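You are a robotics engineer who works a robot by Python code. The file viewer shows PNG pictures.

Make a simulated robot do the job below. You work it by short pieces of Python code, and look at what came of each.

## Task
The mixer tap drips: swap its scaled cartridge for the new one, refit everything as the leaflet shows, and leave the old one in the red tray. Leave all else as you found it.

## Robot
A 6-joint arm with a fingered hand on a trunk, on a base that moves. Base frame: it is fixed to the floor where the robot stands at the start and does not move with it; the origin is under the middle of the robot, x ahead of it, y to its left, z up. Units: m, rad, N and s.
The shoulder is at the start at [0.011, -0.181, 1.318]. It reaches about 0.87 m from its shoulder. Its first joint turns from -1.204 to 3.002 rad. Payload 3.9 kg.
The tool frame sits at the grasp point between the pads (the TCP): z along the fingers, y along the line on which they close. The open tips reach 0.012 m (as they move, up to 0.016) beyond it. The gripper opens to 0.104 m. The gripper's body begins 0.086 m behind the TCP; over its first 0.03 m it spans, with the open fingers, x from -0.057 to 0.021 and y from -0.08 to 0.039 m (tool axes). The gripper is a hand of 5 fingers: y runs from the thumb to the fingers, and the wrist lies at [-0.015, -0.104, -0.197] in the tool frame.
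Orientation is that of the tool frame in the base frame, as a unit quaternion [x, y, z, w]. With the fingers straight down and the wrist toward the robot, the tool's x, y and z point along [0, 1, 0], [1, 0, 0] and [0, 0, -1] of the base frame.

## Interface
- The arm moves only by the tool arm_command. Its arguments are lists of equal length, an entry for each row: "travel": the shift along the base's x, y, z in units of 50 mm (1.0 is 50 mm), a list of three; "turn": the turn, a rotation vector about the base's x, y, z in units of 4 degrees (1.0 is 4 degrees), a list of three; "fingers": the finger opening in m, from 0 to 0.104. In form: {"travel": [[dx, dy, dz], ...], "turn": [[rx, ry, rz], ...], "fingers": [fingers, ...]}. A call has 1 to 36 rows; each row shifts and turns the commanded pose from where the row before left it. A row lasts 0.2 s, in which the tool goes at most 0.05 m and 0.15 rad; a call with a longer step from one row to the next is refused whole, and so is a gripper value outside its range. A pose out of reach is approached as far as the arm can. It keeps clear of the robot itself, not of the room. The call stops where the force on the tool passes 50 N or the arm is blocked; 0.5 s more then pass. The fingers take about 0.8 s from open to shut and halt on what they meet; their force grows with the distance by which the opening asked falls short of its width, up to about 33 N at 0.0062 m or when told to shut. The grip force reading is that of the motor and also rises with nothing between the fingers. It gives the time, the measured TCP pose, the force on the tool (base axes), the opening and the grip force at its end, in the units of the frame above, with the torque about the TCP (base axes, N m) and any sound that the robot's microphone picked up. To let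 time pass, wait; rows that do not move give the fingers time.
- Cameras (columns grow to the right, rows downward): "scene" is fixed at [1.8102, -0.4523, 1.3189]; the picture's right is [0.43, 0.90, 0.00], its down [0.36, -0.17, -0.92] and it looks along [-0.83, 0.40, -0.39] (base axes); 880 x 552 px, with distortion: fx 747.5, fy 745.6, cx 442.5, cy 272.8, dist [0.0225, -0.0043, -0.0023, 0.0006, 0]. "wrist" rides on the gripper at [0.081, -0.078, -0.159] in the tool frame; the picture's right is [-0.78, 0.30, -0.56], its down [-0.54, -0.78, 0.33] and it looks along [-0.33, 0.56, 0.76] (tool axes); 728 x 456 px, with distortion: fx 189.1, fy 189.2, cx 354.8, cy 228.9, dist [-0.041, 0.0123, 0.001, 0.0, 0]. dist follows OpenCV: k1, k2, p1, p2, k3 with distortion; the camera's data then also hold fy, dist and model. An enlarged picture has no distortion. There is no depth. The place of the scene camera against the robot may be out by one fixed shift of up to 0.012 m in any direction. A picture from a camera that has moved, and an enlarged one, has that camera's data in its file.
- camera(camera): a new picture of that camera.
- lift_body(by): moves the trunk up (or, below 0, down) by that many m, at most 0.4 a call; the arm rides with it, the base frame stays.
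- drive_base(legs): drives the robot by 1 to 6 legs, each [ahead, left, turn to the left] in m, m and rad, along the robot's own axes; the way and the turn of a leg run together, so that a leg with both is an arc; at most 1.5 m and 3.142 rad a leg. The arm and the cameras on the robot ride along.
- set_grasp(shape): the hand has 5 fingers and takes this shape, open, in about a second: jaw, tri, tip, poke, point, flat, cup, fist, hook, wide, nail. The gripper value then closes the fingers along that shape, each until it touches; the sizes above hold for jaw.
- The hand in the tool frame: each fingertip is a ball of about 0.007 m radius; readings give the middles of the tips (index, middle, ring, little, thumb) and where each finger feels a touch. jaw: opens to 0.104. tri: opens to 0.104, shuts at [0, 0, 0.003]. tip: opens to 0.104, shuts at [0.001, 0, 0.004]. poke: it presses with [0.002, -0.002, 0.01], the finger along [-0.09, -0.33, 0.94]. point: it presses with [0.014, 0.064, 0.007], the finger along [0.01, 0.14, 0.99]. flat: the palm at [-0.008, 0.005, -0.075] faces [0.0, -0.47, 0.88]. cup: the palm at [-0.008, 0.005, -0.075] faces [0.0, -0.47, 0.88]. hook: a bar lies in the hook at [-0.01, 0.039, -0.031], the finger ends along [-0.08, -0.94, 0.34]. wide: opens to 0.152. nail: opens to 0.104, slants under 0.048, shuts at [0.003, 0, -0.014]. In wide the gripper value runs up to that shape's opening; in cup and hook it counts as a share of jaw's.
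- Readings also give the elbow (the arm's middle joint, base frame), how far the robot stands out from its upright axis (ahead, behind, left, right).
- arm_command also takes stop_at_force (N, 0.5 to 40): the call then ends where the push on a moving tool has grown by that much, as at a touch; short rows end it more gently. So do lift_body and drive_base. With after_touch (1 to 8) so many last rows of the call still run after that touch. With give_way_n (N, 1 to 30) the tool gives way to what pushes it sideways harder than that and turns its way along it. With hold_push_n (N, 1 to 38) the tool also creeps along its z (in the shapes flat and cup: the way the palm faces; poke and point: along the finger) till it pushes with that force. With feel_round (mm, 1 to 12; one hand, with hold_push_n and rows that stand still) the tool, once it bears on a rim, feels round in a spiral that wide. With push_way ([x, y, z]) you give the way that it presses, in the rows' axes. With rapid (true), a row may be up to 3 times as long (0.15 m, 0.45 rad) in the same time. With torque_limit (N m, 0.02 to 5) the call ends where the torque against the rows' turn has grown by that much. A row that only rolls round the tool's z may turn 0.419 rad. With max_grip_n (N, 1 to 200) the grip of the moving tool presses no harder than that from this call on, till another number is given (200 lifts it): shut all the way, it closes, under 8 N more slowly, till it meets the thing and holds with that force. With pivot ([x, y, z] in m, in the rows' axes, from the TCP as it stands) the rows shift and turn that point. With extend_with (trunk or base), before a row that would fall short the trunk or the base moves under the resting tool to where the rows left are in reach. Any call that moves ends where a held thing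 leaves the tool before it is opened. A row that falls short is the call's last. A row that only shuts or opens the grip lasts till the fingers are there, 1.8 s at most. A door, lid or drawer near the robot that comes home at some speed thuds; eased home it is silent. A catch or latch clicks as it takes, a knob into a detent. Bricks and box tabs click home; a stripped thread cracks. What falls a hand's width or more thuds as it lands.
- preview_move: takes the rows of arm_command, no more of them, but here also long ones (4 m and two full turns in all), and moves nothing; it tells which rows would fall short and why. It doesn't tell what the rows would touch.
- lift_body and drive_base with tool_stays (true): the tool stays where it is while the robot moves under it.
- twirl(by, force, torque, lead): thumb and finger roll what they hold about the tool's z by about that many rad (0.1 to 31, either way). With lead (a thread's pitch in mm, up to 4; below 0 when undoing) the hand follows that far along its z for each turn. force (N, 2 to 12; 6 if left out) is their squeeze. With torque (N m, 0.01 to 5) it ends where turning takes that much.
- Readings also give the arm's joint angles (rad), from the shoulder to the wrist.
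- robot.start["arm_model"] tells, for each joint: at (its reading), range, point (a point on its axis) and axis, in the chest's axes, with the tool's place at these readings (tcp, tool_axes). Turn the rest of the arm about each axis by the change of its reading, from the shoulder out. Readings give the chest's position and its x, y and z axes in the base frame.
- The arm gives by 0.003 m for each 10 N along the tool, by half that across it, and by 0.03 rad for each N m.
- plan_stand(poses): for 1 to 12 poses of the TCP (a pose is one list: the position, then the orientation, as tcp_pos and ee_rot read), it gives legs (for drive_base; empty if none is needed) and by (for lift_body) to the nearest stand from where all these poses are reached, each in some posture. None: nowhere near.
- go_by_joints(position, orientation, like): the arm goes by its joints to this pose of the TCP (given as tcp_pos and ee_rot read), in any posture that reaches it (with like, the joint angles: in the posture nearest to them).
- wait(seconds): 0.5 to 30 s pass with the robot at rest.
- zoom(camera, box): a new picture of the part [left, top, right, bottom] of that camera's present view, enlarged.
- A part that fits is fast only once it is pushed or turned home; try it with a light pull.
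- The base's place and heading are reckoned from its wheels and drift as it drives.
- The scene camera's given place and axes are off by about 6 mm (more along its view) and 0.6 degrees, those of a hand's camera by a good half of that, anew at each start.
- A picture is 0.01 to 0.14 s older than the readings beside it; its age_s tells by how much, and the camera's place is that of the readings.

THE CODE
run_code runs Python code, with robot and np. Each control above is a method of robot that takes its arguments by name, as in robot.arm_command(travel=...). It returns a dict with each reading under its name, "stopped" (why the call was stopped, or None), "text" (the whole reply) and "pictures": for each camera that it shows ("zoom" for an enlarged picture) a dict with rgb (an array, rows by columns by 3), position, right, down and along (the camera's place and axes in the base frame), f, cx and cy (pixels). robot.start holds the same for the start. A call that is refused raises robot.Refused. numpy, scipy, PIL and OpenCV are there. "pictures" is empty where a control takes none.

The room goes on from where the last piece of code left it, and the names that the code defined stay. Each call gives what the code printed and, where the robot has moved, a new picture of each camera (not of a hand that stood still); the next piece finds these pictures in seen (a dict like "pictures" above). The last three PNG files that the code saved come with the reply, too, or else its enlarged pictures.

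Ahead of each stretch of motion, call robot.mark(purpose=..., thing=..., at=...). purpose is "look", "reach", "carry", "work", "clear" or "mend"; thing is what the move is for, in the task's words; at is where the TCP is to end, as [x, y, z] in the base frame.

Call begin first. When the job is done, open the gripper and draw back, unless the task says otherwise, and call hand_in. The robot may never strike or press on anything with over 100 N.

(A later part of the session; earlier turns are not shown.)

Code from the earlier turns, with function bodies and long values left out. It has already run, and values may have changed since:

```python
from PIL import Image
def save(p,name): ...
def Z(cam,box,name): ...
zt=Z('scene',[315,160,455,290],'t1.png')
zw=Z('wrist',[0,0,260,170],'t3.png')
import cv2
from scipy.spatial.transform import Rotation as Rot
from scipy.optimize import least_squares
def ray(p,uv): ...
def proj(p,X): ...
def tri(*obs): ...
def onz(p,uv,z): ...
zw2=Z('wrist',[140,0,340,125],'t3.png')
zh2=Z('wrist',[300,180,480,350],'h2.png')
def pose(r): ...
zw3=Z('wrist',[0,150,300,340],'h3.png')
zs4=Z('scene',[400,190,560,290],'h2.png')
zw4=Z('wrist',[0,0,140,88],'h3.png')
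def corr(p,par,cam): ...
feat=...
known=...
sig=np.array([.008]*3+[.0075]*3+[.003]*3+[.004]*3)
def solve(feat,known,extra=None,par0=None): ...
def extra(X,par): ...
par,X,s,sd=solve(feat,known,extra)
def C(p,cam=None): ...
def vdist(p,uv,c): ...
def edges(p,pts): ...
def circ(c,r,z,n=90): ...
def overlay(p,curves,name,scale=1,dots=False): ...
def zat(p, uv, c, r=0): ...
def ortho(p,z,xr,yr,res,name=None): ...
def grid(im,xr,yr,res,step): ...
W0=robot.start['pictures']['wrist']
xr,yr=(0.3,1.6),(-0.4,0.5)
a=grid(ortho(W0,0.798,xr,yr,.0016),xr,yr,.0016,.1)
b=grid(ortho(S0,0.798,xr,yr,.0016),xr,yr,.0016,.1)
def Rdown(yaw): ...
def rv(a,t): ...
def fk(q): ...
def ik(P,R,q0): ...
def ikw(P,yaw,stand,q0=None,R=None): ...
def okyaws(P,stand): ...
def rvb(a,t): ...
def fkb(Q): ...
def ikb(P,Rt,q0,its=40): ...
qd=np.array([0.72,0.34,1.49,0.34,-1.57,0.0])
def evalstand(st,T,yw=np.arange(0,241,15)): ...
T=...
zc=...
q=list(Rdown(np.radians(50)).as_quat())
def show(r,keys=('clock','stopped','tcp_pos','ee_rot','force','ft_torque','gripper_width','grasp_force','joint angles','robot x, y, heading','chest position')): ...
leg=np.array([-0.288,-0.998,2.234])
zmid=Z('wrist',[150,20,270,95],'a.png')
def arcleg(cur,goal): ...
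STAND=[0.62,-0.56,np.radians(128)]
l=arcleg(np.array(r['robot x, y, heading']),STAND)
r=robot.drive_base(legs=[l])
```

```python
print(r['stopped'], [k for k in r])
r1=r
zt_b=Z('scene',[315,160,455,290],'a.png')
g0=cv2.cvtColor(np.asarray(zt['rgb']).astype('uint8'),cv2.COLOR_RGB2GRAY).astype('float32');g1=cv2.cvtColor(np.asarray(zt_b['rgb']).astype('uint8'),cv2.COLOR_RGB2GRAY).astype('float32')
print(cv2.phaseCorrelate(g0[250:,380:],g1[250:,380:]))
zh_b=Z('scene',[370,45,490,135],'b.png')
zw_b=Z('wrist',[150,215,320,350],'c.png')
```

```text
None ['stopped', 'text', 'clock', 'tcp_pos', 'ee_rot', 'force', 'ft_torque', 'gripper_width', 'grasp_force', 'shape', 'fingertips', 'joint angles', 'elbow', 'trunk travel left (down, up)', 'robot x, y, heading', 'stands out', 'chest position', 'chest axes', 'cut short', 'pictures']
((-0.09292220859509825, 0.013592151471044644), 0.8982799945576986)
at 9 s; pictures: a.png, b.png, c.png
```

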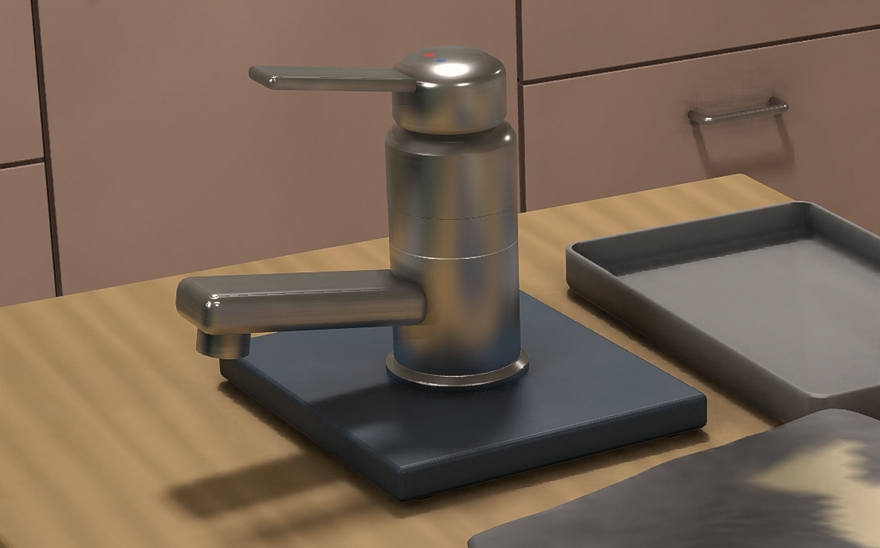

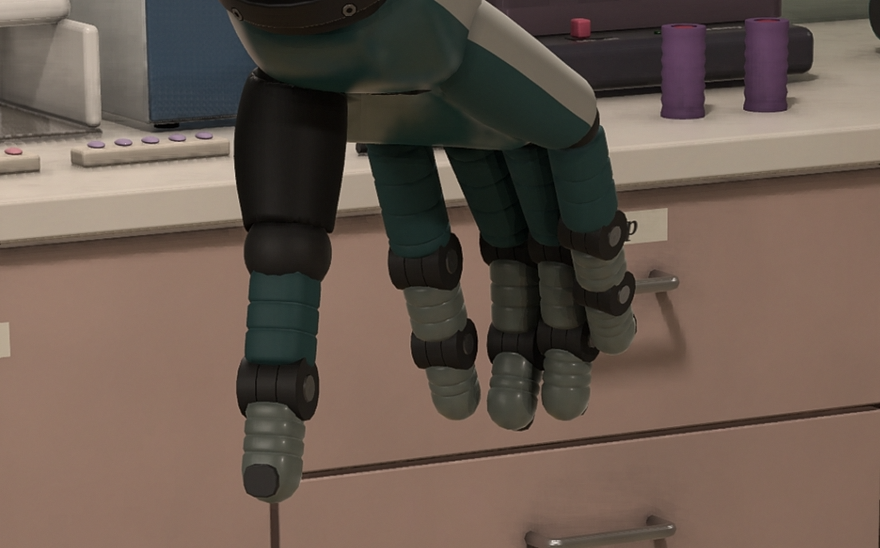

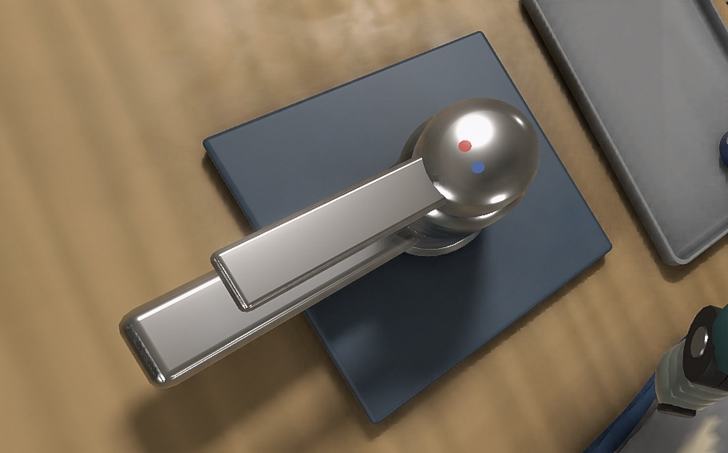

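```python
def blob(p,uv,col,rad=14):
    im=np.asarray(p['rgb']).astype(float);u,v=int(uv[0]),int(uv[1]);w=im[v-rad:v+rad+1,u-rad:u+rad+1]
    s_=(w[...,0]-w[...,2]) if col=='r' else (w[...,2]-w[...,0])
    bg=np.median(s_);m=np.clip((s_-bg)/(s_.max()-bg),0,1);m=np.clip((m-.3)/.4,0,1)
    yy,xx=np.mgrid[-rad:rad+1,-rad:rad+1];return (u+(m*xx).sum()/m.sum(),v+(m*yy).sum()/m.sum())
def tipsw(r):
    P,R=pose(r);return P+R.apply(np.array(r['fingertips']))
# stands: index -> pivot
piv={0:np.zeros(2),1:np.array([0,-.26]),2:np.array([.6226,-.5589])}
osig={1:np.array([.005,.005,.01]),2:np.array([.015,.015,.03])}
def odo(k,o):
    if k==0: return np.eye(3),np.zeros(3)
    R=rv(np.array([0,0,1.]),o[k][2]);c_=np.r_[piv[k],0];return R,c_-R@c_+np.r_[o[k][:2],0]
def camw(cam,p,k,par,o):
    q=corr(p,par,cam)
    if cam=='wrist':
        R,t=odo(k,o);q['position']=R@q['position']+t
        for a in('right','down','along'):q[a]=R@q[a]
    return q
F={n:[(c_,p,0,uv,s_) for c_,p,uv,s_ in v] for n,v in feat.items()}
F['red']=[('scene',zt,0,blob(zt,(429,56),'r',8),1.),('wrist',zw4,0,blob(zw4,(493,97),'r',22),1.),('wrist',zmid,1,blob(zmid,(367,335),'r',18),1.),('wrist',zw_b,2,blob(zw_b,(465,146),'r'),1.)]
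F['blue']=[('scene',zt,0,(441,60),2),('wrist',zw4,0,blob(zw4,(526,88),'b',22),1.),('wrist',zmid,1,blob(zmid,(406,337),'b',18),1.),('wrist',zw_b,2,blob(zw_b,(478,168),'b'),1.)]
F['p--'].append(('wrist',zw_b,2,(203,140),2));F['p-+'].append(('wrist',zw_b,2,(482,30),2));F['p++'].append(('wrist',zw_b,2,(613,247),2));F['p+-'].append(('wrist',zw_b,2,(373,422),2))
KN=[(c_,p,0,uv,Xk,s_) for c_,p,uv,Xk,s_ in known]
tb=tipsw(r1)
KN+=[('scene',zh_b,2,uv,tb[i],4) for i,uv in enumerate([(456,396),(512,405),(566,396),(612,330),(272,475)])]
def solve2(F,KN,extra,X0=None):
    names=list(F);ks=sorted(osig);n0=12+3*len(ks)
    init=[]
    for n in names:
        if X0 and n in X0: init.append(X0[n])
        else:
            ob=[(p,uv) for c_,p,k,uv,s_ in F[n]]; init.append(tri(*ob)[0] if len(ob)>1 else onz(*ob[0],.81))
    def un(x): return x[:12],{k:x[12+3*i:15+3*i] for i,k in enumerate(ks)},{n:x[n0+3*i:n0+3+3*i] for i,n in enumerate(names)}
    def res(x):
        par,o,X=un(x);rr=list(par/sig)
        for k in ks: rr+=list(o[k]/osig[k])
        cache={}
        def cam(c_,p,k):
            if id(p) not in cache: cache[id(p)]=camw(c_,p,k,par,o)
            return cache[id(p)]
        for n in names:
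            for c_,p,k,uv,s_ in F[n]: rr+=list((proj(cam(c_,p,k),X[n])[0]-uv)/s_)
        for c_,p,k,uv,Xk,s_ in KN:
            R,t=odo(k,o); rr+=list((proj(cam(c_,p,k),R@Xk+t)[0]-uv)/s_)
        return np.array(rr+extra(X,par))
    s=least_squares(res,np.r_[np.zeros(n0),np.ravel(init)],x_scale=0.01,loss='soft_l1',f_scale=2)
    return (*un(s.x),s)
par,od,X,s=solve2(F,KN,extra,X)
print(par,od,s.cost);print(s.fun.round(1))
def toread(Xw,k):
    R,t=odo(k,od);return (np.array(Xw)-t)@R
for n in X: print(n,X[n],toread(X[n],2))
print('centre',toread((X['p++']+X['p--'])/2,2))
```

```text
[-0.0031 -0.0064 -0.0053 -0.0025  0.0012  0.0059  0.0002 -0.0042 -0.0007
  0.0065 -0.0008  0.0003] {1: array([ 0.0008, -0.002 , -0.0056]), 2: array([ 0.0007,  0.0007, -0.0113])} 15.850076181878812
[-0.4 -0.8 -0.7 -0.3  0.2  0.8  0.1 -1.4 -0.2  1.6 -0.2  0.1  0.2 -0.4
 -0.6  0.   0.  -0.4 -0.1  0.3  0.1 -0.1  0.   0.   0.1 -0.4  0.1  0.3
  0.1 -0.2 -0.  -0.  -0.2 -0.  -0.5  0.5  0.1 -0.7  0.3  0.2 -0.4 -2.7
 -0.7  1.3  0.6  0.9  0.3 -0.2 -0.5 -0.6  0.1  0.3  0.3  0.5 -0.4  0.1
 -0.5 -0.5 -0.4  0.3 -0.2 -0.8 -0.1 -0.   0.1 -0.2  0.   0.1 -0.2  0.2
  0.   0.  -0.   0.1  0.1 -0.1  0.1  0.2  0.9  1.1  0.1 -1.  -0.  -0.9
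 -0.3  1.6 -0.7  0.9  0.4 -0.  -0.6  0.  -0.1 -0.2 -0.1 -0.9  0.6  0.9
  0.8 -1.  -0.3 -0.1  0.2 -0.1  0.1  0.   0.5 -0.3  0.2]
red [ 0.6105 -0.0087  0.9574] [ 0.6036 -0.0096  0.9574]
blue [ 0.6205 -0.0073  0.9573] [ 0.6136 -0.0081  0.9573]
p+- [ 0.7077 -0.0636  0.8165] [ 0.7015 -0.0634  0.8165]
p-- [ 0.5434 -0.0874  0.8163] [ 0.5374 -0.0891  0.8163]
p++ [0.6866 0.0834 0.8164] [0.6787 0.0833 0.8164]
p-+ [0.5218 0.0598 0.8166] [0.5142 0.0579 0.8166]
tab-- [ 0.4101 -0.2375  0.7989] [ 0.4058 -0.2407  0.7989]
rt-- [ 1.037  -0.0944  0.8188] [ 1.0311 -0.0904  0.8188]
rt+- [ 1.1818 -0.0824  0.8187] [ 1.1757 -0.0768  0.8187]
rt++ [1.173  0.0116 0.8189] [1.1659 0.017  0.8189]
rt-+ [ 1.0304 -0.0013  0.8188] [1.0234 0.0025 0.8188]
leaf [1.0479 0.0445 0.8041] [1.0404 0.0485 0.8041]
centre [ 0.6081 -0.0029  0.8164]
at 9 s; pictures: none, as the robot has not moved
```

```python
CUR=2
def C(p,k=None):
    # camera in the present reading frame
    cam='scene' if abs(p['position'][0]-1.8102)<1e-3 else 'wrist'
    if k is None: k=p.get('k',CUR)
    q=camw(cam,p,k,par,od); R,t=odo(CUR,od)
    q['position']=(q['position']-t)@R
    for a in('right','down','along'):q[a]=q[a]@R
    return q
for p in (zw,zw2,zw3,zw4,zh2,W0): p['k']=0
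zmid['k']=1; zw_b['k']=2
c=np.array([0.6078,-0.0025])
for n,p,uvs in [('body s',zt,[(388,200),(519,200)]),('head s',zt,[(392,100),(506,90)]),('body w',zw4,[(432,283),(700,345)]),('head w',zw4,[(365,112),(640,180)]),('mid',zmid,[(262,310),(477,400)])]:
    print(n,np.round([vdist(C(p),uv,c) for uv in uvs],4))
for n,uv,rr in [('seam low',(455,259),.028),('seam up',(455,219),.028),('dome shoulder',(452,153),.028),('head bottom',(450,134),.024),('head shoulder',(450,84),.024),('flange',(458,387),.031)]:
    print(n,zat(C(zt),uv,c,rr))
overlay(zw_b,[circ(c,.024,.952),circ(c,.031,.82),np.array([[*c,.957]])],'a.png',1.5)
r=robot.set_grasp(shape='tri'); show(r)
```

```text
body s [-0.0276  0.0278]
head s [-0.0242  0.0235]
body w [-0.0277  0.0274]
head w [-0.0242  0.0251]
mid [-0.0238  0.0242]
seam low [ 0.634  -0.0123  0.8776]
seam up [ 0.6342 -0.0118  0.8952]
dome shoulder [ 0.6341 -0.0121  0.9238]
head bottom [ 0.6301 -0.0113  0.9307]
head shoulder [ 0.6304 -0.0107  0.952 ]
flange [ 0.6366 -0.0139  0.8213]
clock: 10.3
tcp_pos: [0.6584, 0.0403, 1.065]
ee_rot: [-0.337, 0.941, 0.0, -0.001]
force: [0.1, 0.1, 0.7]
ft_torque: [-0.01, -0.01, -0.01]
gripper_width: 0.1019
grasp_force: 0.0
shape: tri
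fingertips: [[0.0076, 0.0581, 0.0037], [-0.0093, 0.0598, 0.0036], [-0.0249, -0.0067, -0.0527], [-0.0351, -0.0096, -0.0555], [-0.0001, -0.059, 0.0014]]
joint angles: [-0.197, 1.475, 0.0, 2.145, 0.962, -0.935, 0.737]
elbow: [0.9976, -0.2066, 1.2805]
trunk travel left (down, up): [-0.42, 0.037]
robot x, y, heading: [0.6223, -0.559, 2.26]
stands out: [0.516, 0.298, 0.284, 0.586]
chest position: [0.6451, -0.5772, 1.3177]
chest axes: [[-0.6341, 0.7732, -0.0045], [-0.7732, -0.6341, 0.0039], [0.0001, 0.0059, 1.0]]
at 10 s; pictures: scene, wrist, a.png
```

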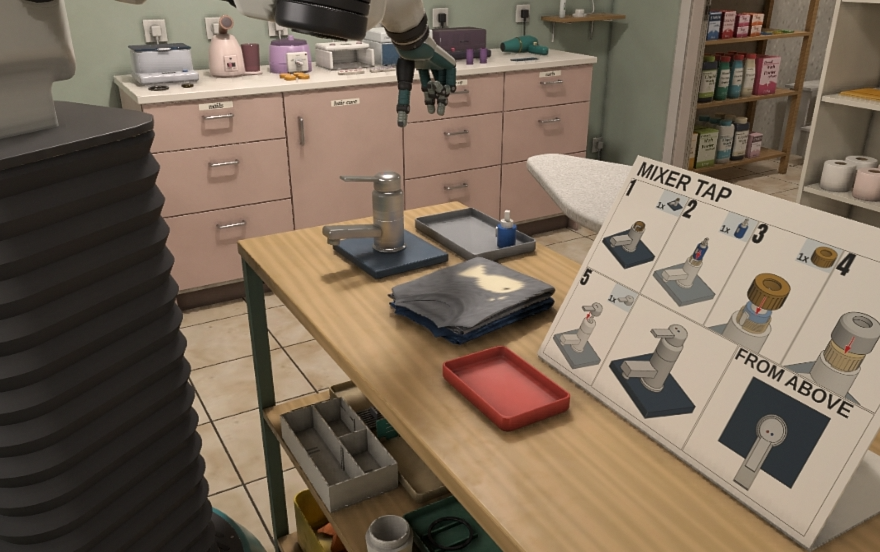

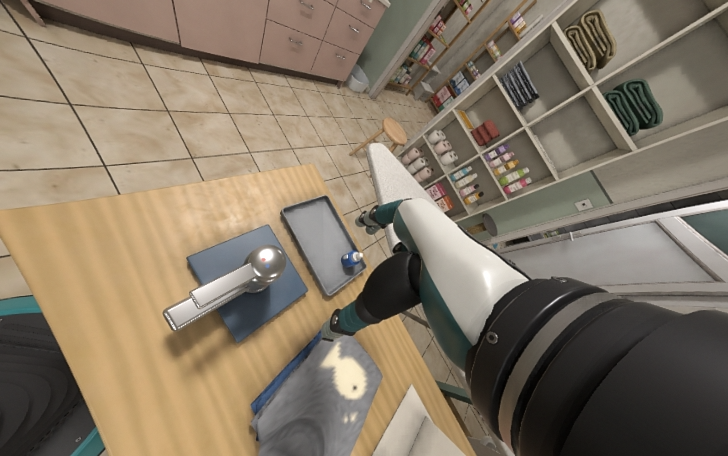

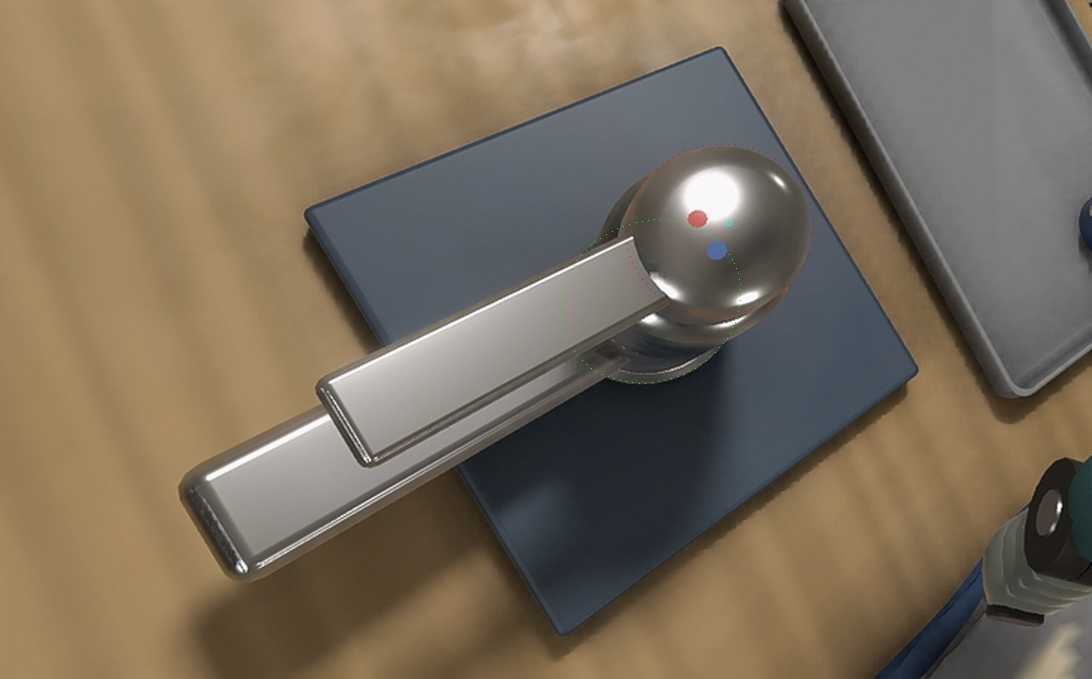

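```python
LAST=[r]
def yaw_of(R): 
    y=R.apply([0,1,0]);return np.degrees(np.arctan2(y[1],y[0]))%360
def brief(r):
    P,R=pose(r); z=R.apply([0,0,1])
    print('t',r['clock'],'stop',r['stopped'],'P',P,'yaw %.1f'%yaw_of(R),'tilt',z[:2].round(3),'F',r['force'],'T',r['ft_torque'],'w',r['gripper_width'],'g',r['grasp_force'],'q',r['joint angles'],'chest z',r['chest position'][2])
    std=('stopped','text','clock','tcp_pos','ee_rot','force','ft_torque','gripper_width','grasp_force','shape','fingertips','joint angles','elbow','trunk travel left (down, up)','robot x, y, heading','stands out','chest position','chest axes','pictures')
    for ln in r['text'].split('\n'):
        if ln.split(':')[0] not in std: print('   ',ln)
    LAST[0]=r
def rows(way,P=None,R=None,f0=None,v=0.03,w=0.11,ease=True):
    # way: list of (pos,yaw_deg or Rot,fingers[,step]); straight legs from the measured pose
    if P is None: P,R=pose(LAST[0])
    tr=[];tu=[];fi=[]
    f=f0
    for wp in way:
        Pn=np.array(wp[0],float);Rn=wp[1] if isinstance(wp[1],Rot) else Rdown(np.radians(wp[1]));fn=wp[2]
        st=wp[3] if len(wp)>3 else v
        d=Pn-P;a=(Rn*R.inv()).as_rotvec()
        n=max(1,int(np.ceil(max(np.linalg.norm(d)/st,np.linalg.norm(a)/w)-1e-6)))
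        for i in range(n):
            tr.append((d/n/.05).tolist());tu.append((a/n/np.radians(4)).tolist());fi.append(float(fn if f is None else f+(fn-f)*(i+1)/n))
        P,R,f=Pn,Rn,(None if f0 is None else fn)
    return dict(travel=tr,turn=tu,fingers=fi)
def go(way,f0=None,v=0.03,w=0.11,**kw):
    r=robot.arm_command(**rows(way,f0=f0,v=v,w=w),**kw); brief(r); return r
def prev(way,**kw):
    print(robot.preview_move(**rows(way,**kw))['text'])
robot.mark(purpose='reach',thing='lever of the mixer tap',at=[c[0],c[1],0.95])
r=robot.lift_body(by=-0.05); brief(r)
prev([([c[0],c[1],0.985],160,.07)])
st=(0.6223,-0.559,2.26,r['chest position'][2])
print(ikw([c[0],c[1],0.985],np.radians(160),st,qd))
```

```text
t 11.5 stop None P [0.6561 0.0414 1.0097] yaw 129.4 tilt [ 0.005 -0.013] F [0.0, 0.8, 0.5] T [0.01, 0.0, 0.0] w 0.1019 g 0.1 q [-0.12, 1.374, 0.0, 2.147, 0.953, -1.033, 0.668] chest z 1.2679
every row is in reach
fingertips at the last pose, as now bent (base frame): [[0.549, 0.008, 0.982], [0.554, 0.024, 0.981], [0.622, 0.017, 1.041], [0.628, 0.028, 1.048], [0.663, -0.025, 0.984]]
(array([ 0.1046,  0.964 ,  2.0874,  1.1283, -1.3053, -0.076 ]), np.float64(2.6481948570961575e-05), array([ 0.9365, -0.2237,  1.0862]))
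at 12 s; pictures: scene, wrist
```

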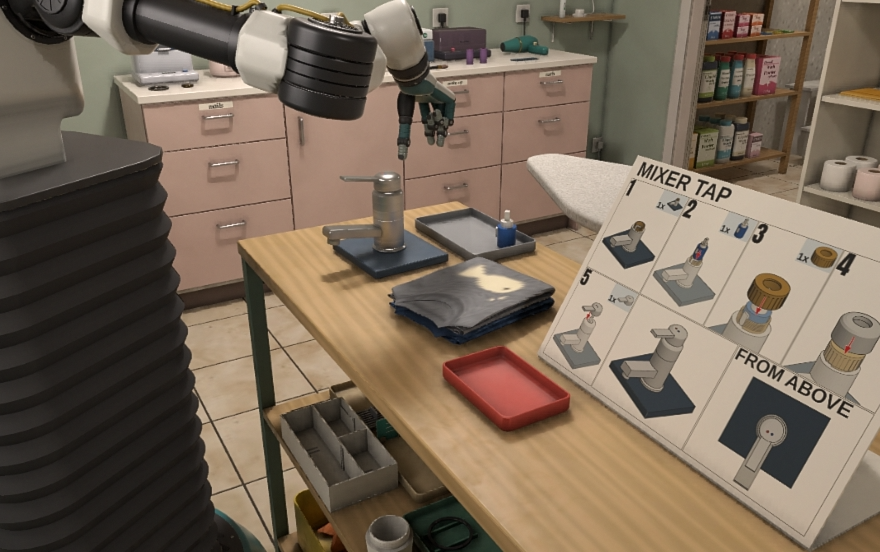

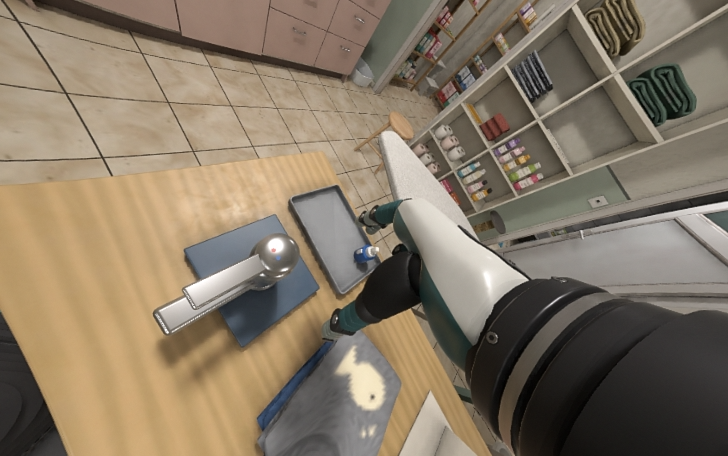

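```python
zc_b=Z('wrist',[305,215,425,290],'a.png'); zc_b['k']=2
r=go([([c[0],c[1],0.985],160,.07)],f0=.102,v=.02)
print(r['fingertips'])
```

```text
t 13.6 stop None P [ 0.6055 -0.0043  0.9866] yaw 160.2 tilt [ 0.003 -0.   ] F [0.0, -0.2, -0.6] T [0.01, 0.0, -0.01] w 0.0674 g 0.0 q [0.103, 0.998, 0.0, 2.124, 1.136, -1.293, -0.045] chest z 1.2679
    joints allow a turn about the tool's z of: [1.745, -1.047]
[[0.0081, 0.0416, 0.0036], [-0.009, 0.0426, 0.0037], [-0.0242, -0.0072, -0.0556], [-0.037, -0.0083, -0.0626], [0.0004, -0.0418, 0.0025]]
at 14 s; pictures: scene, wrist, a.png
```

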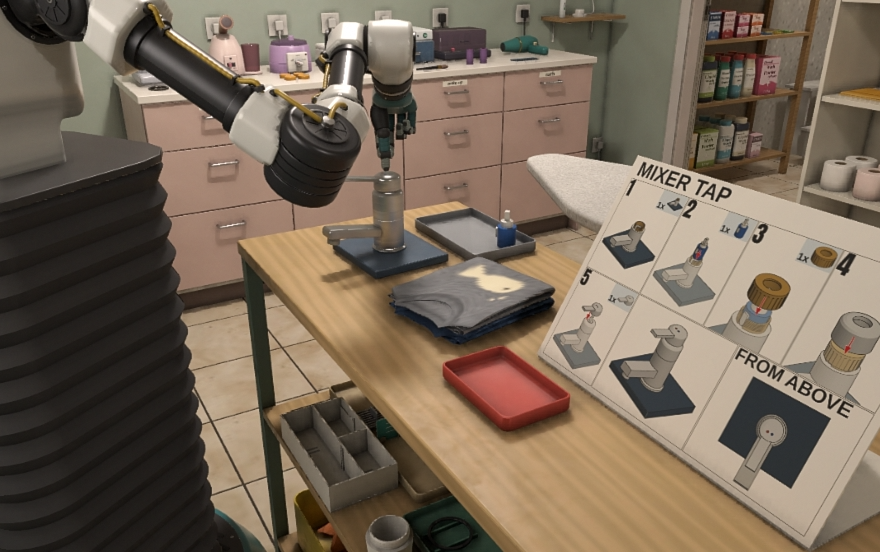

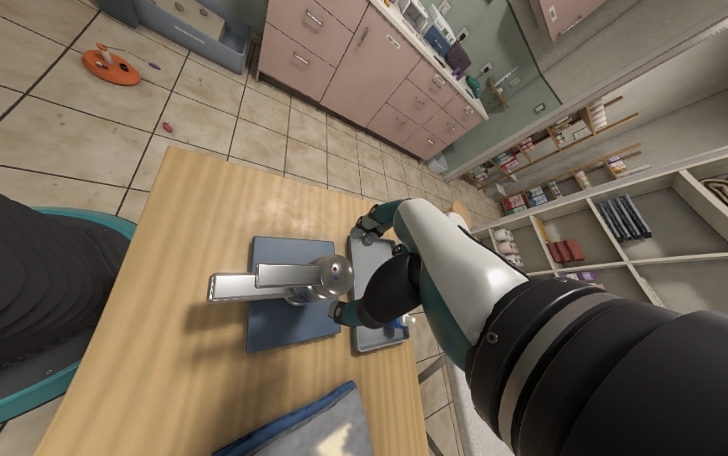

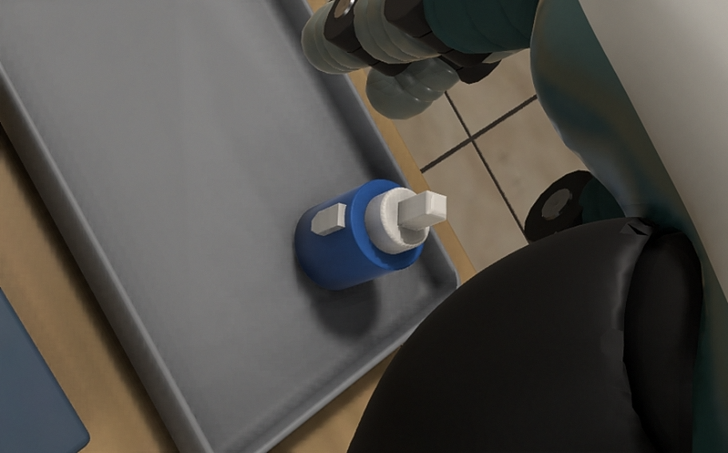

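```python
r=robot.camera(camera='wrist'); print(r['text'])
zw_c=Z('wrist',[260,220,390,302],'a.png')
overlay(zw_c,[circ(c,.024,.952),circ(c,.0277,.9238),np.array([[*c,.957]])],'a.png',1.5)
zs_c=Z('scene',[330,120,470,210],'b.png')
print({k:v for k,v in zw_c.items() if k!='rgb'})
```

```text
taken
{'position': array([ 0.6531, -0.1062,  1.1435]), 'right': array([-0.0168,  0.8304,  0.5569]), 'down': array([ 0.9128,  0.2399, -0.3303]), 'along': array([-0.408 ,  0.5028, -0.7621]), 'f': 1032.5, 'cx': 529.6, 'cy': 49.1, 'age_s': 0.044}
at 14 s; pictures: a.png, b.png
```

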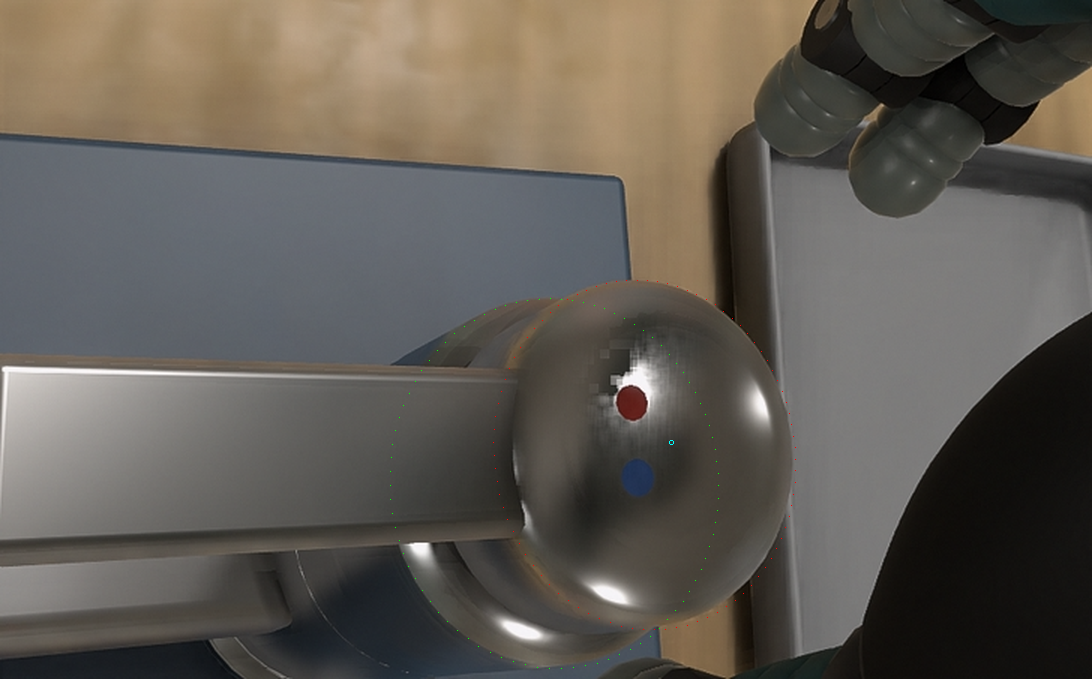

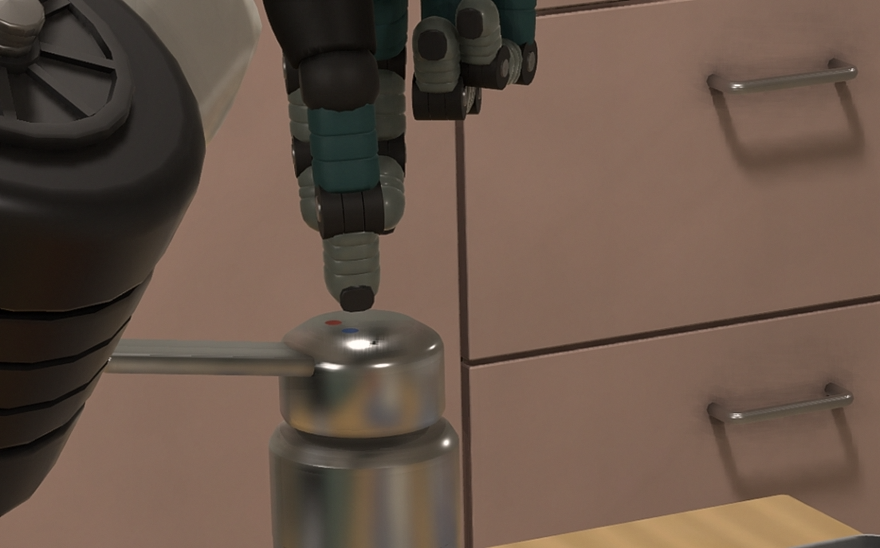

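```python
r=go([([c[0],c[1],0.965],160,.068,.011),([c[0],c[1],0.9445],160,.068,.008)])
print(r['fingertips'])
```

```text
t 15.0 stop None P [ 0.6092 -0.0026  0.9432] yaw 160.2 tilt [ 0.003 -0.   ] F [-0.6, 0.5, -0.3] T [-0.02, 0.01, 0.0] w 0.0667 g 0.0 q [0.056, 0.902, 0.0, 2.072, 1.058, -1.269, -0.127] chest z 1.2679
    joints allow a turn about the tool's z of: [2.094, -1.047]
[[0.0081, 0.0416, 0.0036], [-0.0093, 0.0409, 0.0038], [-0.0242, -0.0072, -0.0556], [-0.037, -0.0083, -0.0626], [0.0004, -0.0418, 0.0025]]
at 15 s; pictures: scene, wrist
```

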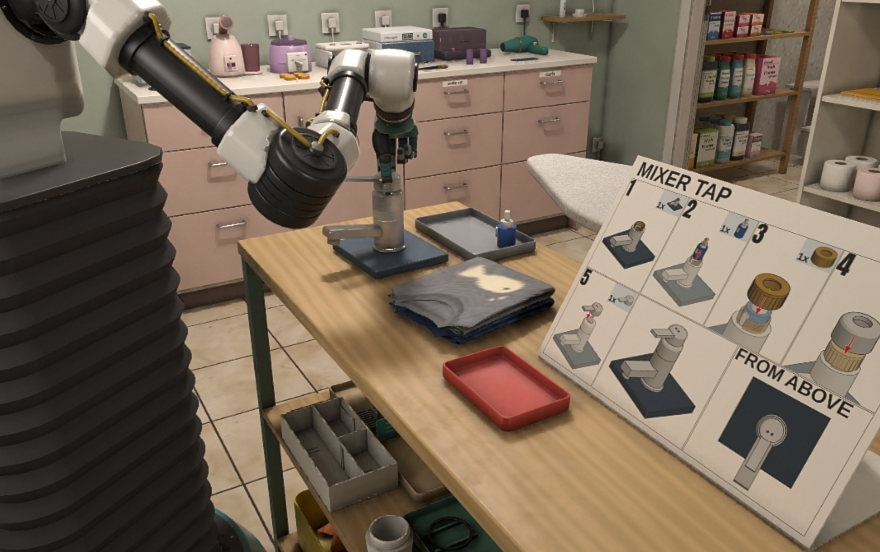

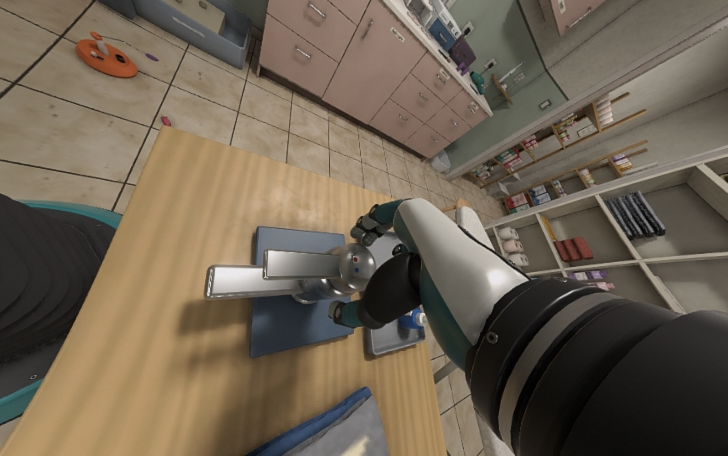

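```python
def grip(f,n=1,**kw):
    r=robot.arm_command(travel=[[0,0,0]]*n,turn=[[0,0,0]]*n,fingers=[f]*n,**kw); brief(r); print(r['fingertips']); return r
r=robot.arm_command(travel=[[-0.0008/.05,0,0.0008/.05],[0,0,0]],turn=[[0,0,0]]*2,fingers=[.058,0.0],max_grip_n=28); brief(r); print(r['fingertips'])
G_lever=r
zw_d=Z('wrist',[290,215,420,297],'a.png')
zs_d=Z('scene',[330,140,470,230],'b.png')
```

```text
t 16.5 stop None P [ 0.6089 -0.0021  0.9436] yaw 160.0 tilt [ 0.003 -0.   ] F [-0.9, -0.3, -0.8] T [0.01, 0.03, -0.01] w 0.0412 g 27.4 q [0.058, 0.899, 0.0, 2.07, 1.056, -1.272, -0.127] chest z 1.2679
    touch: [[0.0077, 0.0221, 0.0038], [-0.0074, 0.0227, 0.0035], -, -, [0.0004, -0.0233, 0.0012]]
    joints allow a turn about the tool's z of: [2.094, -1.047]
[[0.0088, 0.0267, 0.0039], [-0.0096, 0.0266, 0.0044], [-0.025, -0.0073, -0.0571], [-0.0359, -0.0084, -0.0636], [0.0012, -0.0278, 0.0019]]
at 17 s; pictures: scene, wrist, a.png, b.png
```

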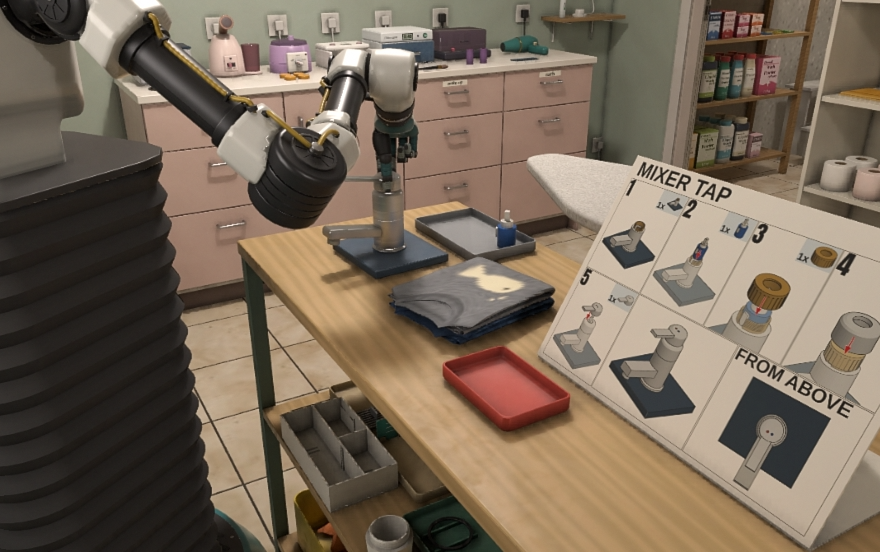

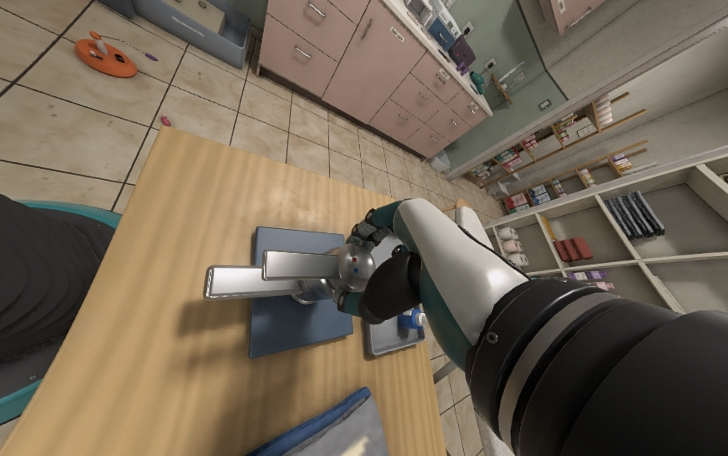

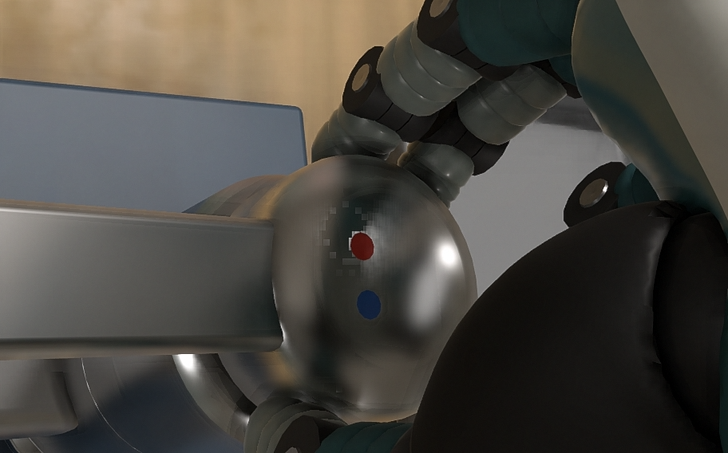

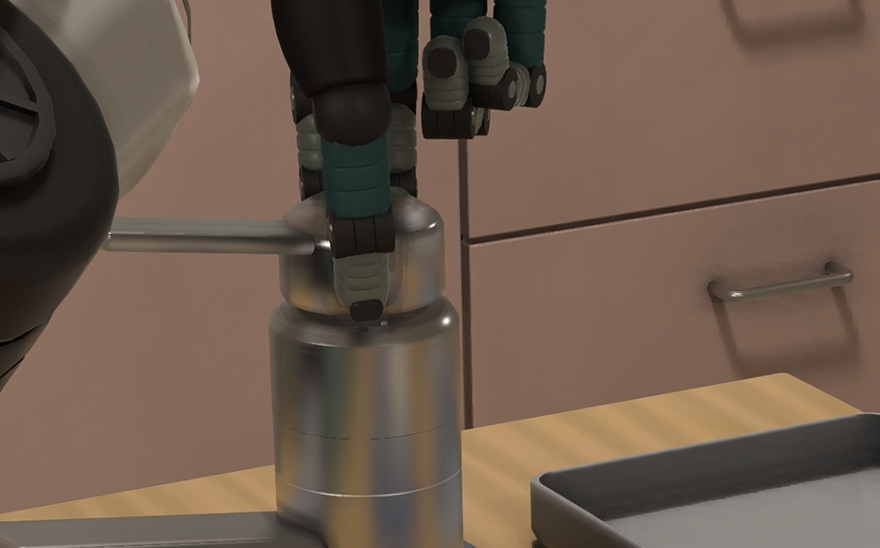

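```python
robot.mark(purpose='work',thing='lever of the mixer tap',at=[0.609,-0.002,0.985])
def rel(d,n,f,turn=(0,0,0),**kw):
    r=robot.arm_command(travel=[list(np.array(d,float)/n/.05)]*n,turn=[list(np.array(turn,float)/n/4)]*n,fingers=[f]*n,**kw); brief(r); return r
r=rel([0,0,.04],10,0.0,stop_at_force=24)
print(r['fingertips'])
zw_e=Z('wrist',[290,215,420,297],'a.png')
zs_e=Z('scene',[330,130,470,220],'b.png')
```

```text
t 18.9 stop None P [ 0.6077 -0.0016  0.985 ] yaw 160.0 tilt [-0.004 -0.001] F [-0.5, -0.1, -1.6] T [0.0, -0.03, 0.02] w 0.035 g 28.2 q [0.089, 1.018, 0.0, 2.122, 1.147, -1.262, -0.042] chest z 1.2679
    touch: [[0.0074, 0.022, 0.0039], [-0.0066, 0.021, 0.0035], -, -, [0.0013, -0.0242, 0.003]]
    joints allow a turn about the tool's z of: [1.745, -1.047]
    heard: pop
[[0.0083, 0.0258, 0.0045], [-0.009, 0.0263, 0.004], [-0.0251, -0.0045, -0.0651], [-0.0368, -0.0062, -0.0704], [0.0027, -0.0281, 0.0027]]
at 19 s; pictures: scene, wrist, a.png, b.png
```

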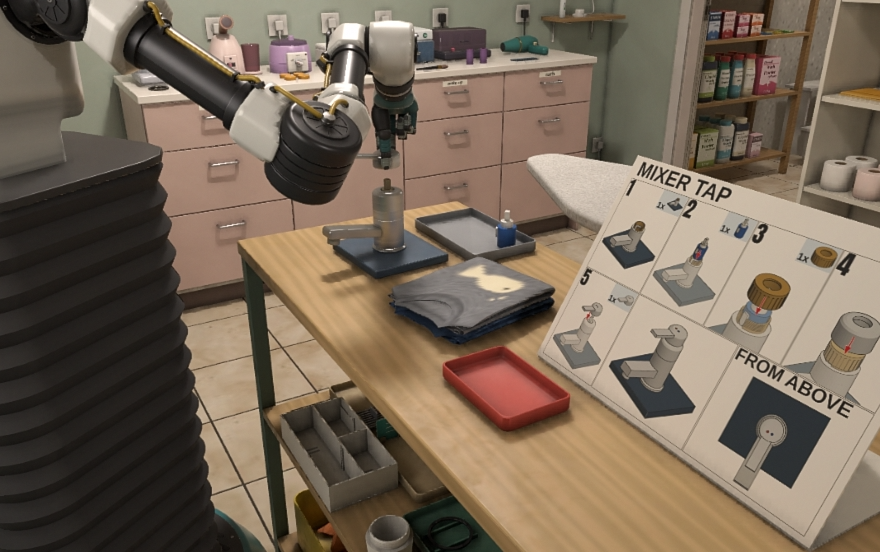

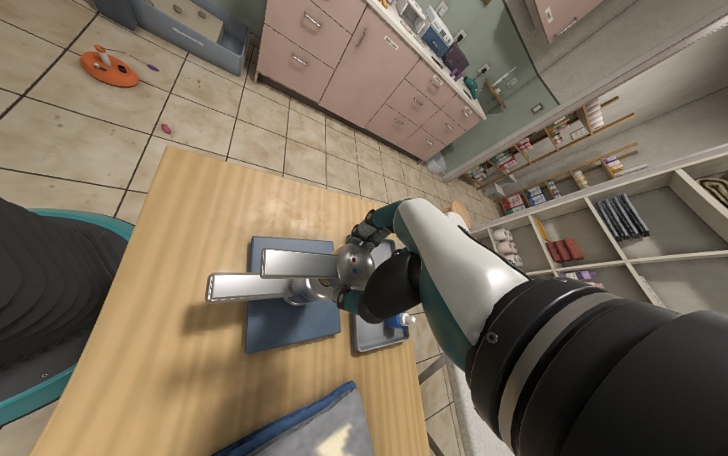

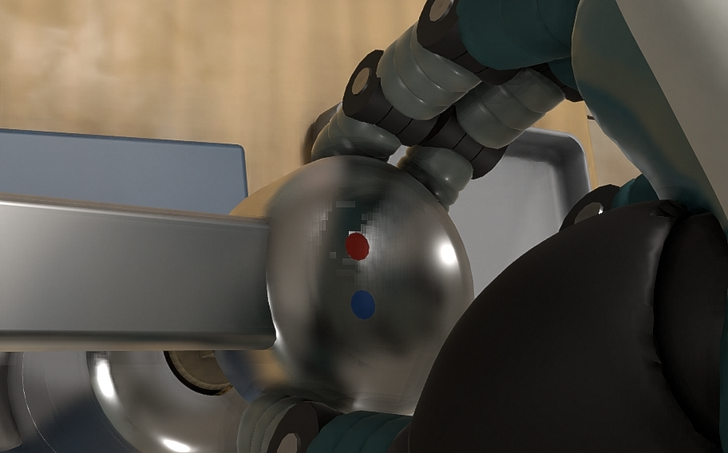

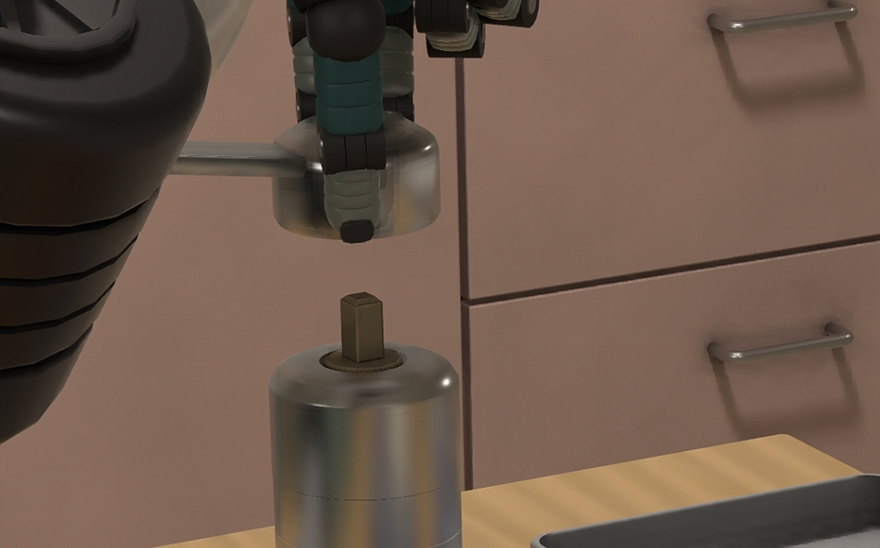

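```python
Wb=r1['pictures']['wrist'];Wb['k']=2
xr,yr=(0.42,0.85),(-0.05,0.32)
a=grid(ortho(Wb,0.803,xr,yr,.0007),xr,yr,.0007,.05);b=grid(ortho(zs4,0.821,xr,yr,.0007),xr,yr,.0007,.05)
Image.fromarray(np.hstack([a,b])).save('g.png')
# blade underside
bd=np.radians(-81);bdir=np.array([np.cos(bd),np.sin(bd),0]);bn=np.array([-bdir[1],bdir[0],0])
def onplane(p,uv,P,n):
    o,d=ray(p,uv);return o+d*((P-o)@n)/(d@n)
for uv in [(400,91),(340,91),(275,90),(275,71)]:
    Xp=onplane(C(zt),uv,np.r_[c,0]+bn*.011,bn);print(uv,(Xp-np.r_[c,0])@bdir,Xp[2]-.9307)
print('rim corner',tri((C(zs4),(746,276)),(C(zc_b),(458,283))), 'rim corner2',tri((C(zs4),(410,353)),(C(zw_b),(676,262))))
print('stem top',tri((C(zc),(494,152)),(C(zc_b),(437,207)),(C(zmid),(273,79))))
```

```text
Traceback (most recent call last):
  File "code30", line 2, in <module>
    Wb=r1['pictures']['wrist'];Wb['k']=2
       ~~~~~~~~~~~~~~^^^^^^^^^
KeyError: 'wrist'
at 19 s; pictures: none, as the robot has not moved
```

```python
xr,yr=(0.42,0.85),(-0.05,0.32)
a=grid(ortho(zc_b,0.803,xr,yr,.0007),xr,yr,.0007,.05);b=grid(ortho(zs4,0.821,xr,yr,.0007),xr,yr,.0007,.05)
Image.fromarray(np.hstack([a,b])).save('g.png')
bd=np.radians(-81);bdir=np.array([np.cos(bd),np.sin(bd),0]);bn=np.array([-bdir[1],bdir[0],0])
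def onplane(p,uv,P,n):
    o,d=ray(p,uv);return o+d*((P-o)@n)/(d@n)
for uv in [(400,91),(340,91),(275,90),(275,71)]:
    Xp=onplane(C(zt),uv,np.r_[c,0]+bn*.011,bn);print(uv,(Xp-np.r_[c,0])@bdir,Xp[2]-.9307)
print('rim corner',tri((C(zs4),(746,276)),(C(zc_b),(458,283))), 'rim corner2',tri((C(zs4),(410,353)),(C(zw_b),(676,262))))
print('stem top',tri((C(zc),(494,152)),(C(zc_b),(437,207)),(C(zmid),(273,79))))
```

```text
(400, 91) 0.029503189316684074 0.01890865810079967
(340, 91) 0.05699389090575169 0.023428622053272563
(275, 90) 0.08600183516553064 0.02861111329657373
(275, 71) 0.08553784389564081 0.03636451835269228
rim corner (array([0.6945, 0.2549, 0.8192]), [0.0007, 0.0007]) rim corner2 (array([0.7087, 0.1196, 0.8195]), [0.0005, 0.0005])
Traceback (most recent call last):
  File "code31", line 11, in <module>
    print('stem top',tri((C(zc),(494,152)),(C(zc_b),(437,207)),(C(zmid),(273,79))))
                          ~^^^^
  File "code23", line 5, in C
    cam='scene' if abs(p['position'][0]-1.8102)<1e-3 else 'wrist'
                       ~^^^^^^^^^^^^
TypeError: 'float' object is not subscriptable
at 19 s; pictures: g.png
```

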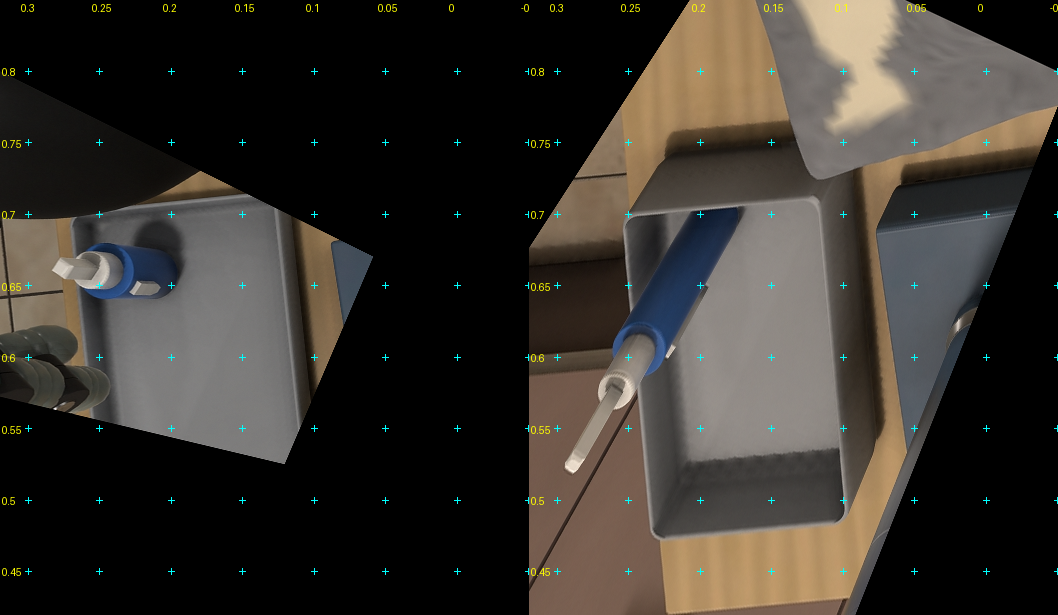

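```python
zcs=Z('scene',[440,190,560,265],'a.png')
print('stem top',tri((C(zcs),(494,152)),(C(zc_b),(437,207)),(C(zmid),(273,79))))
def armpts(P,yaw,st=None):
    r=LAST[0]
    if st is None: st=(*r['robot x, y, heading'],r['chest position'][2])
    xb,yb,h,zc=st; Rb=rv(np.array([0,0,1.]),h); o=np.array([xb,yb,zc])+Rb@np.array([-0.0303,-0.007,0])
    Q,e,sv,Ps=ikb(((np.array(P)-o)@Rb)[None],(Rb.T@Rdown(np.radians(yaw)).as_matrix())[None],qd,60)
    p,R,Ps,As=fkb(Q);W=Ps[0]@Rb.T+o;A=As[0]@Rb.T
    fe=W[3]+A[3]*((W[4]-W[3])@A[3])
    return Q[0],e[0],sv[0],W[2],W[3],fe,W[4],W[5]
def segd(X,a,b):
    t=np.clip((X-a)@(b-a)/((b-a)@(b-a)),0,1);return np.linalg.norm(a+t*(b-a)-X)
top=np.r_[c,0.947]
for P,y in [([.525,.165,.814],120),([.525,.165,.814],135),([.598,.172,.828],110),([.598,.172,.828],130),([.66,.212,.85],90),([.655,.055,.835],140),([.608,-.003,.9],130)]:
    Q,e,sv,el,f0,fe,w6,w7=armpts(P,y);print(P,y,Q.round(2),round(e,4),round(sv,3),'elbow',el,'fe',fe,'w',w6,'clear',round(segd(top,f0,fe),3),round(segd(top,fe,w6),3),round(segd(top,w6,w7),3))
prev([([.56,.09,.975],140,0),([.525,.165,.90],122,0),([.525,.165,.814],122,0)])
```

```text
stem top (array([0.6601, 0.2116, 0.8731]), [0.0007, 0.0012, 0.0009])
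[0.525, 0.165, 0.814] 120 [ 0.64  0.26  0.93  0.2  -0.95  0.01] 0.0 0.083 elbow [ 0.6867 -0.2138  1.0323] fe [0.5371 0.0505 1.0106] w [0.5902 0.082  1.0112] clear 0.07 0.104 0.108
[0.525, 0.165, 0.814] 135 [ 0.69  0.31  0.88  0.45 -0.98 -0.35] 0.0 0.07 elbow [ 0.694  -0.198   1.0459] fe [0.5564 0.0728 1.0241] w [0.6095 0.1017 1.0112] clear 0.076 0.117 0.122
[0.598, 0.172, 0.828] 110 [ 0.52  0.38  1.12  0.21 -1.03  0.21] 0.0 0.1 elbow [ 0.739  -0.2193  1.0178] fe [0.5945 0.0488 1.0176] w [0.6478 0.0789 1.0252] clear 0.067 0.088 0.117
[0.598, 0.172, 0.828] 130 [ 0.55  0.45  1.07  0.54 -1.04 -0.25] 0.0 0.085 elbow [ 0.7533 -0.2025  1.0325] fe [0.6229 0.0726 1.0345] w [0.6766 0.1016 1.0252] clear 0.094 0.116 0.141
[0.66, 0.212, 0.85] 90 [ 0.6   0.44  0.98  0.06 -1.05  0.52] 0.0 0.086 elbow [ 0.7442 -0.1956  1.0398] fe [0.6215 0.0829 1.0286] w [0.675  0.1075 1.0473] clear 0.092 0.119 0.163
[0.655, 0.055, 0.835] 140 [ 0.01  0.71  1.72  0.78 -1.06 -0.09] 0.0 0.103 elbow [ 0.9031 -0.2724  1.0192] fe [ 0.7016 -0.0448  1.0357] w [ 0.7447 -0.0007  1.0322] clear 0.136 0.136 0.121
[0.608, -0.003, 0.9] 130 [-0.    0.56  2.06  0.46 -1.35  0.25] 0.0 0.082 elbow [ 0.8757 -0.2992  0.9904] fe [ 0.6487 -0.1213  1.0879] w [ 0.6866 -0.0734  1.0972] clear 0.189 0.183 0.129
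every row is in reach
fingertips at the last pose, as now bent (base frame): [[0.504, 0.182, 0.809], [0.519, 0.191, 0.809], [0.549, 0.174, 0.878], [0.559, 0.179, 0.885], [0.538, 0.14, 0.81]]
at 19 s; pictures: scene, wrist, a.png
```

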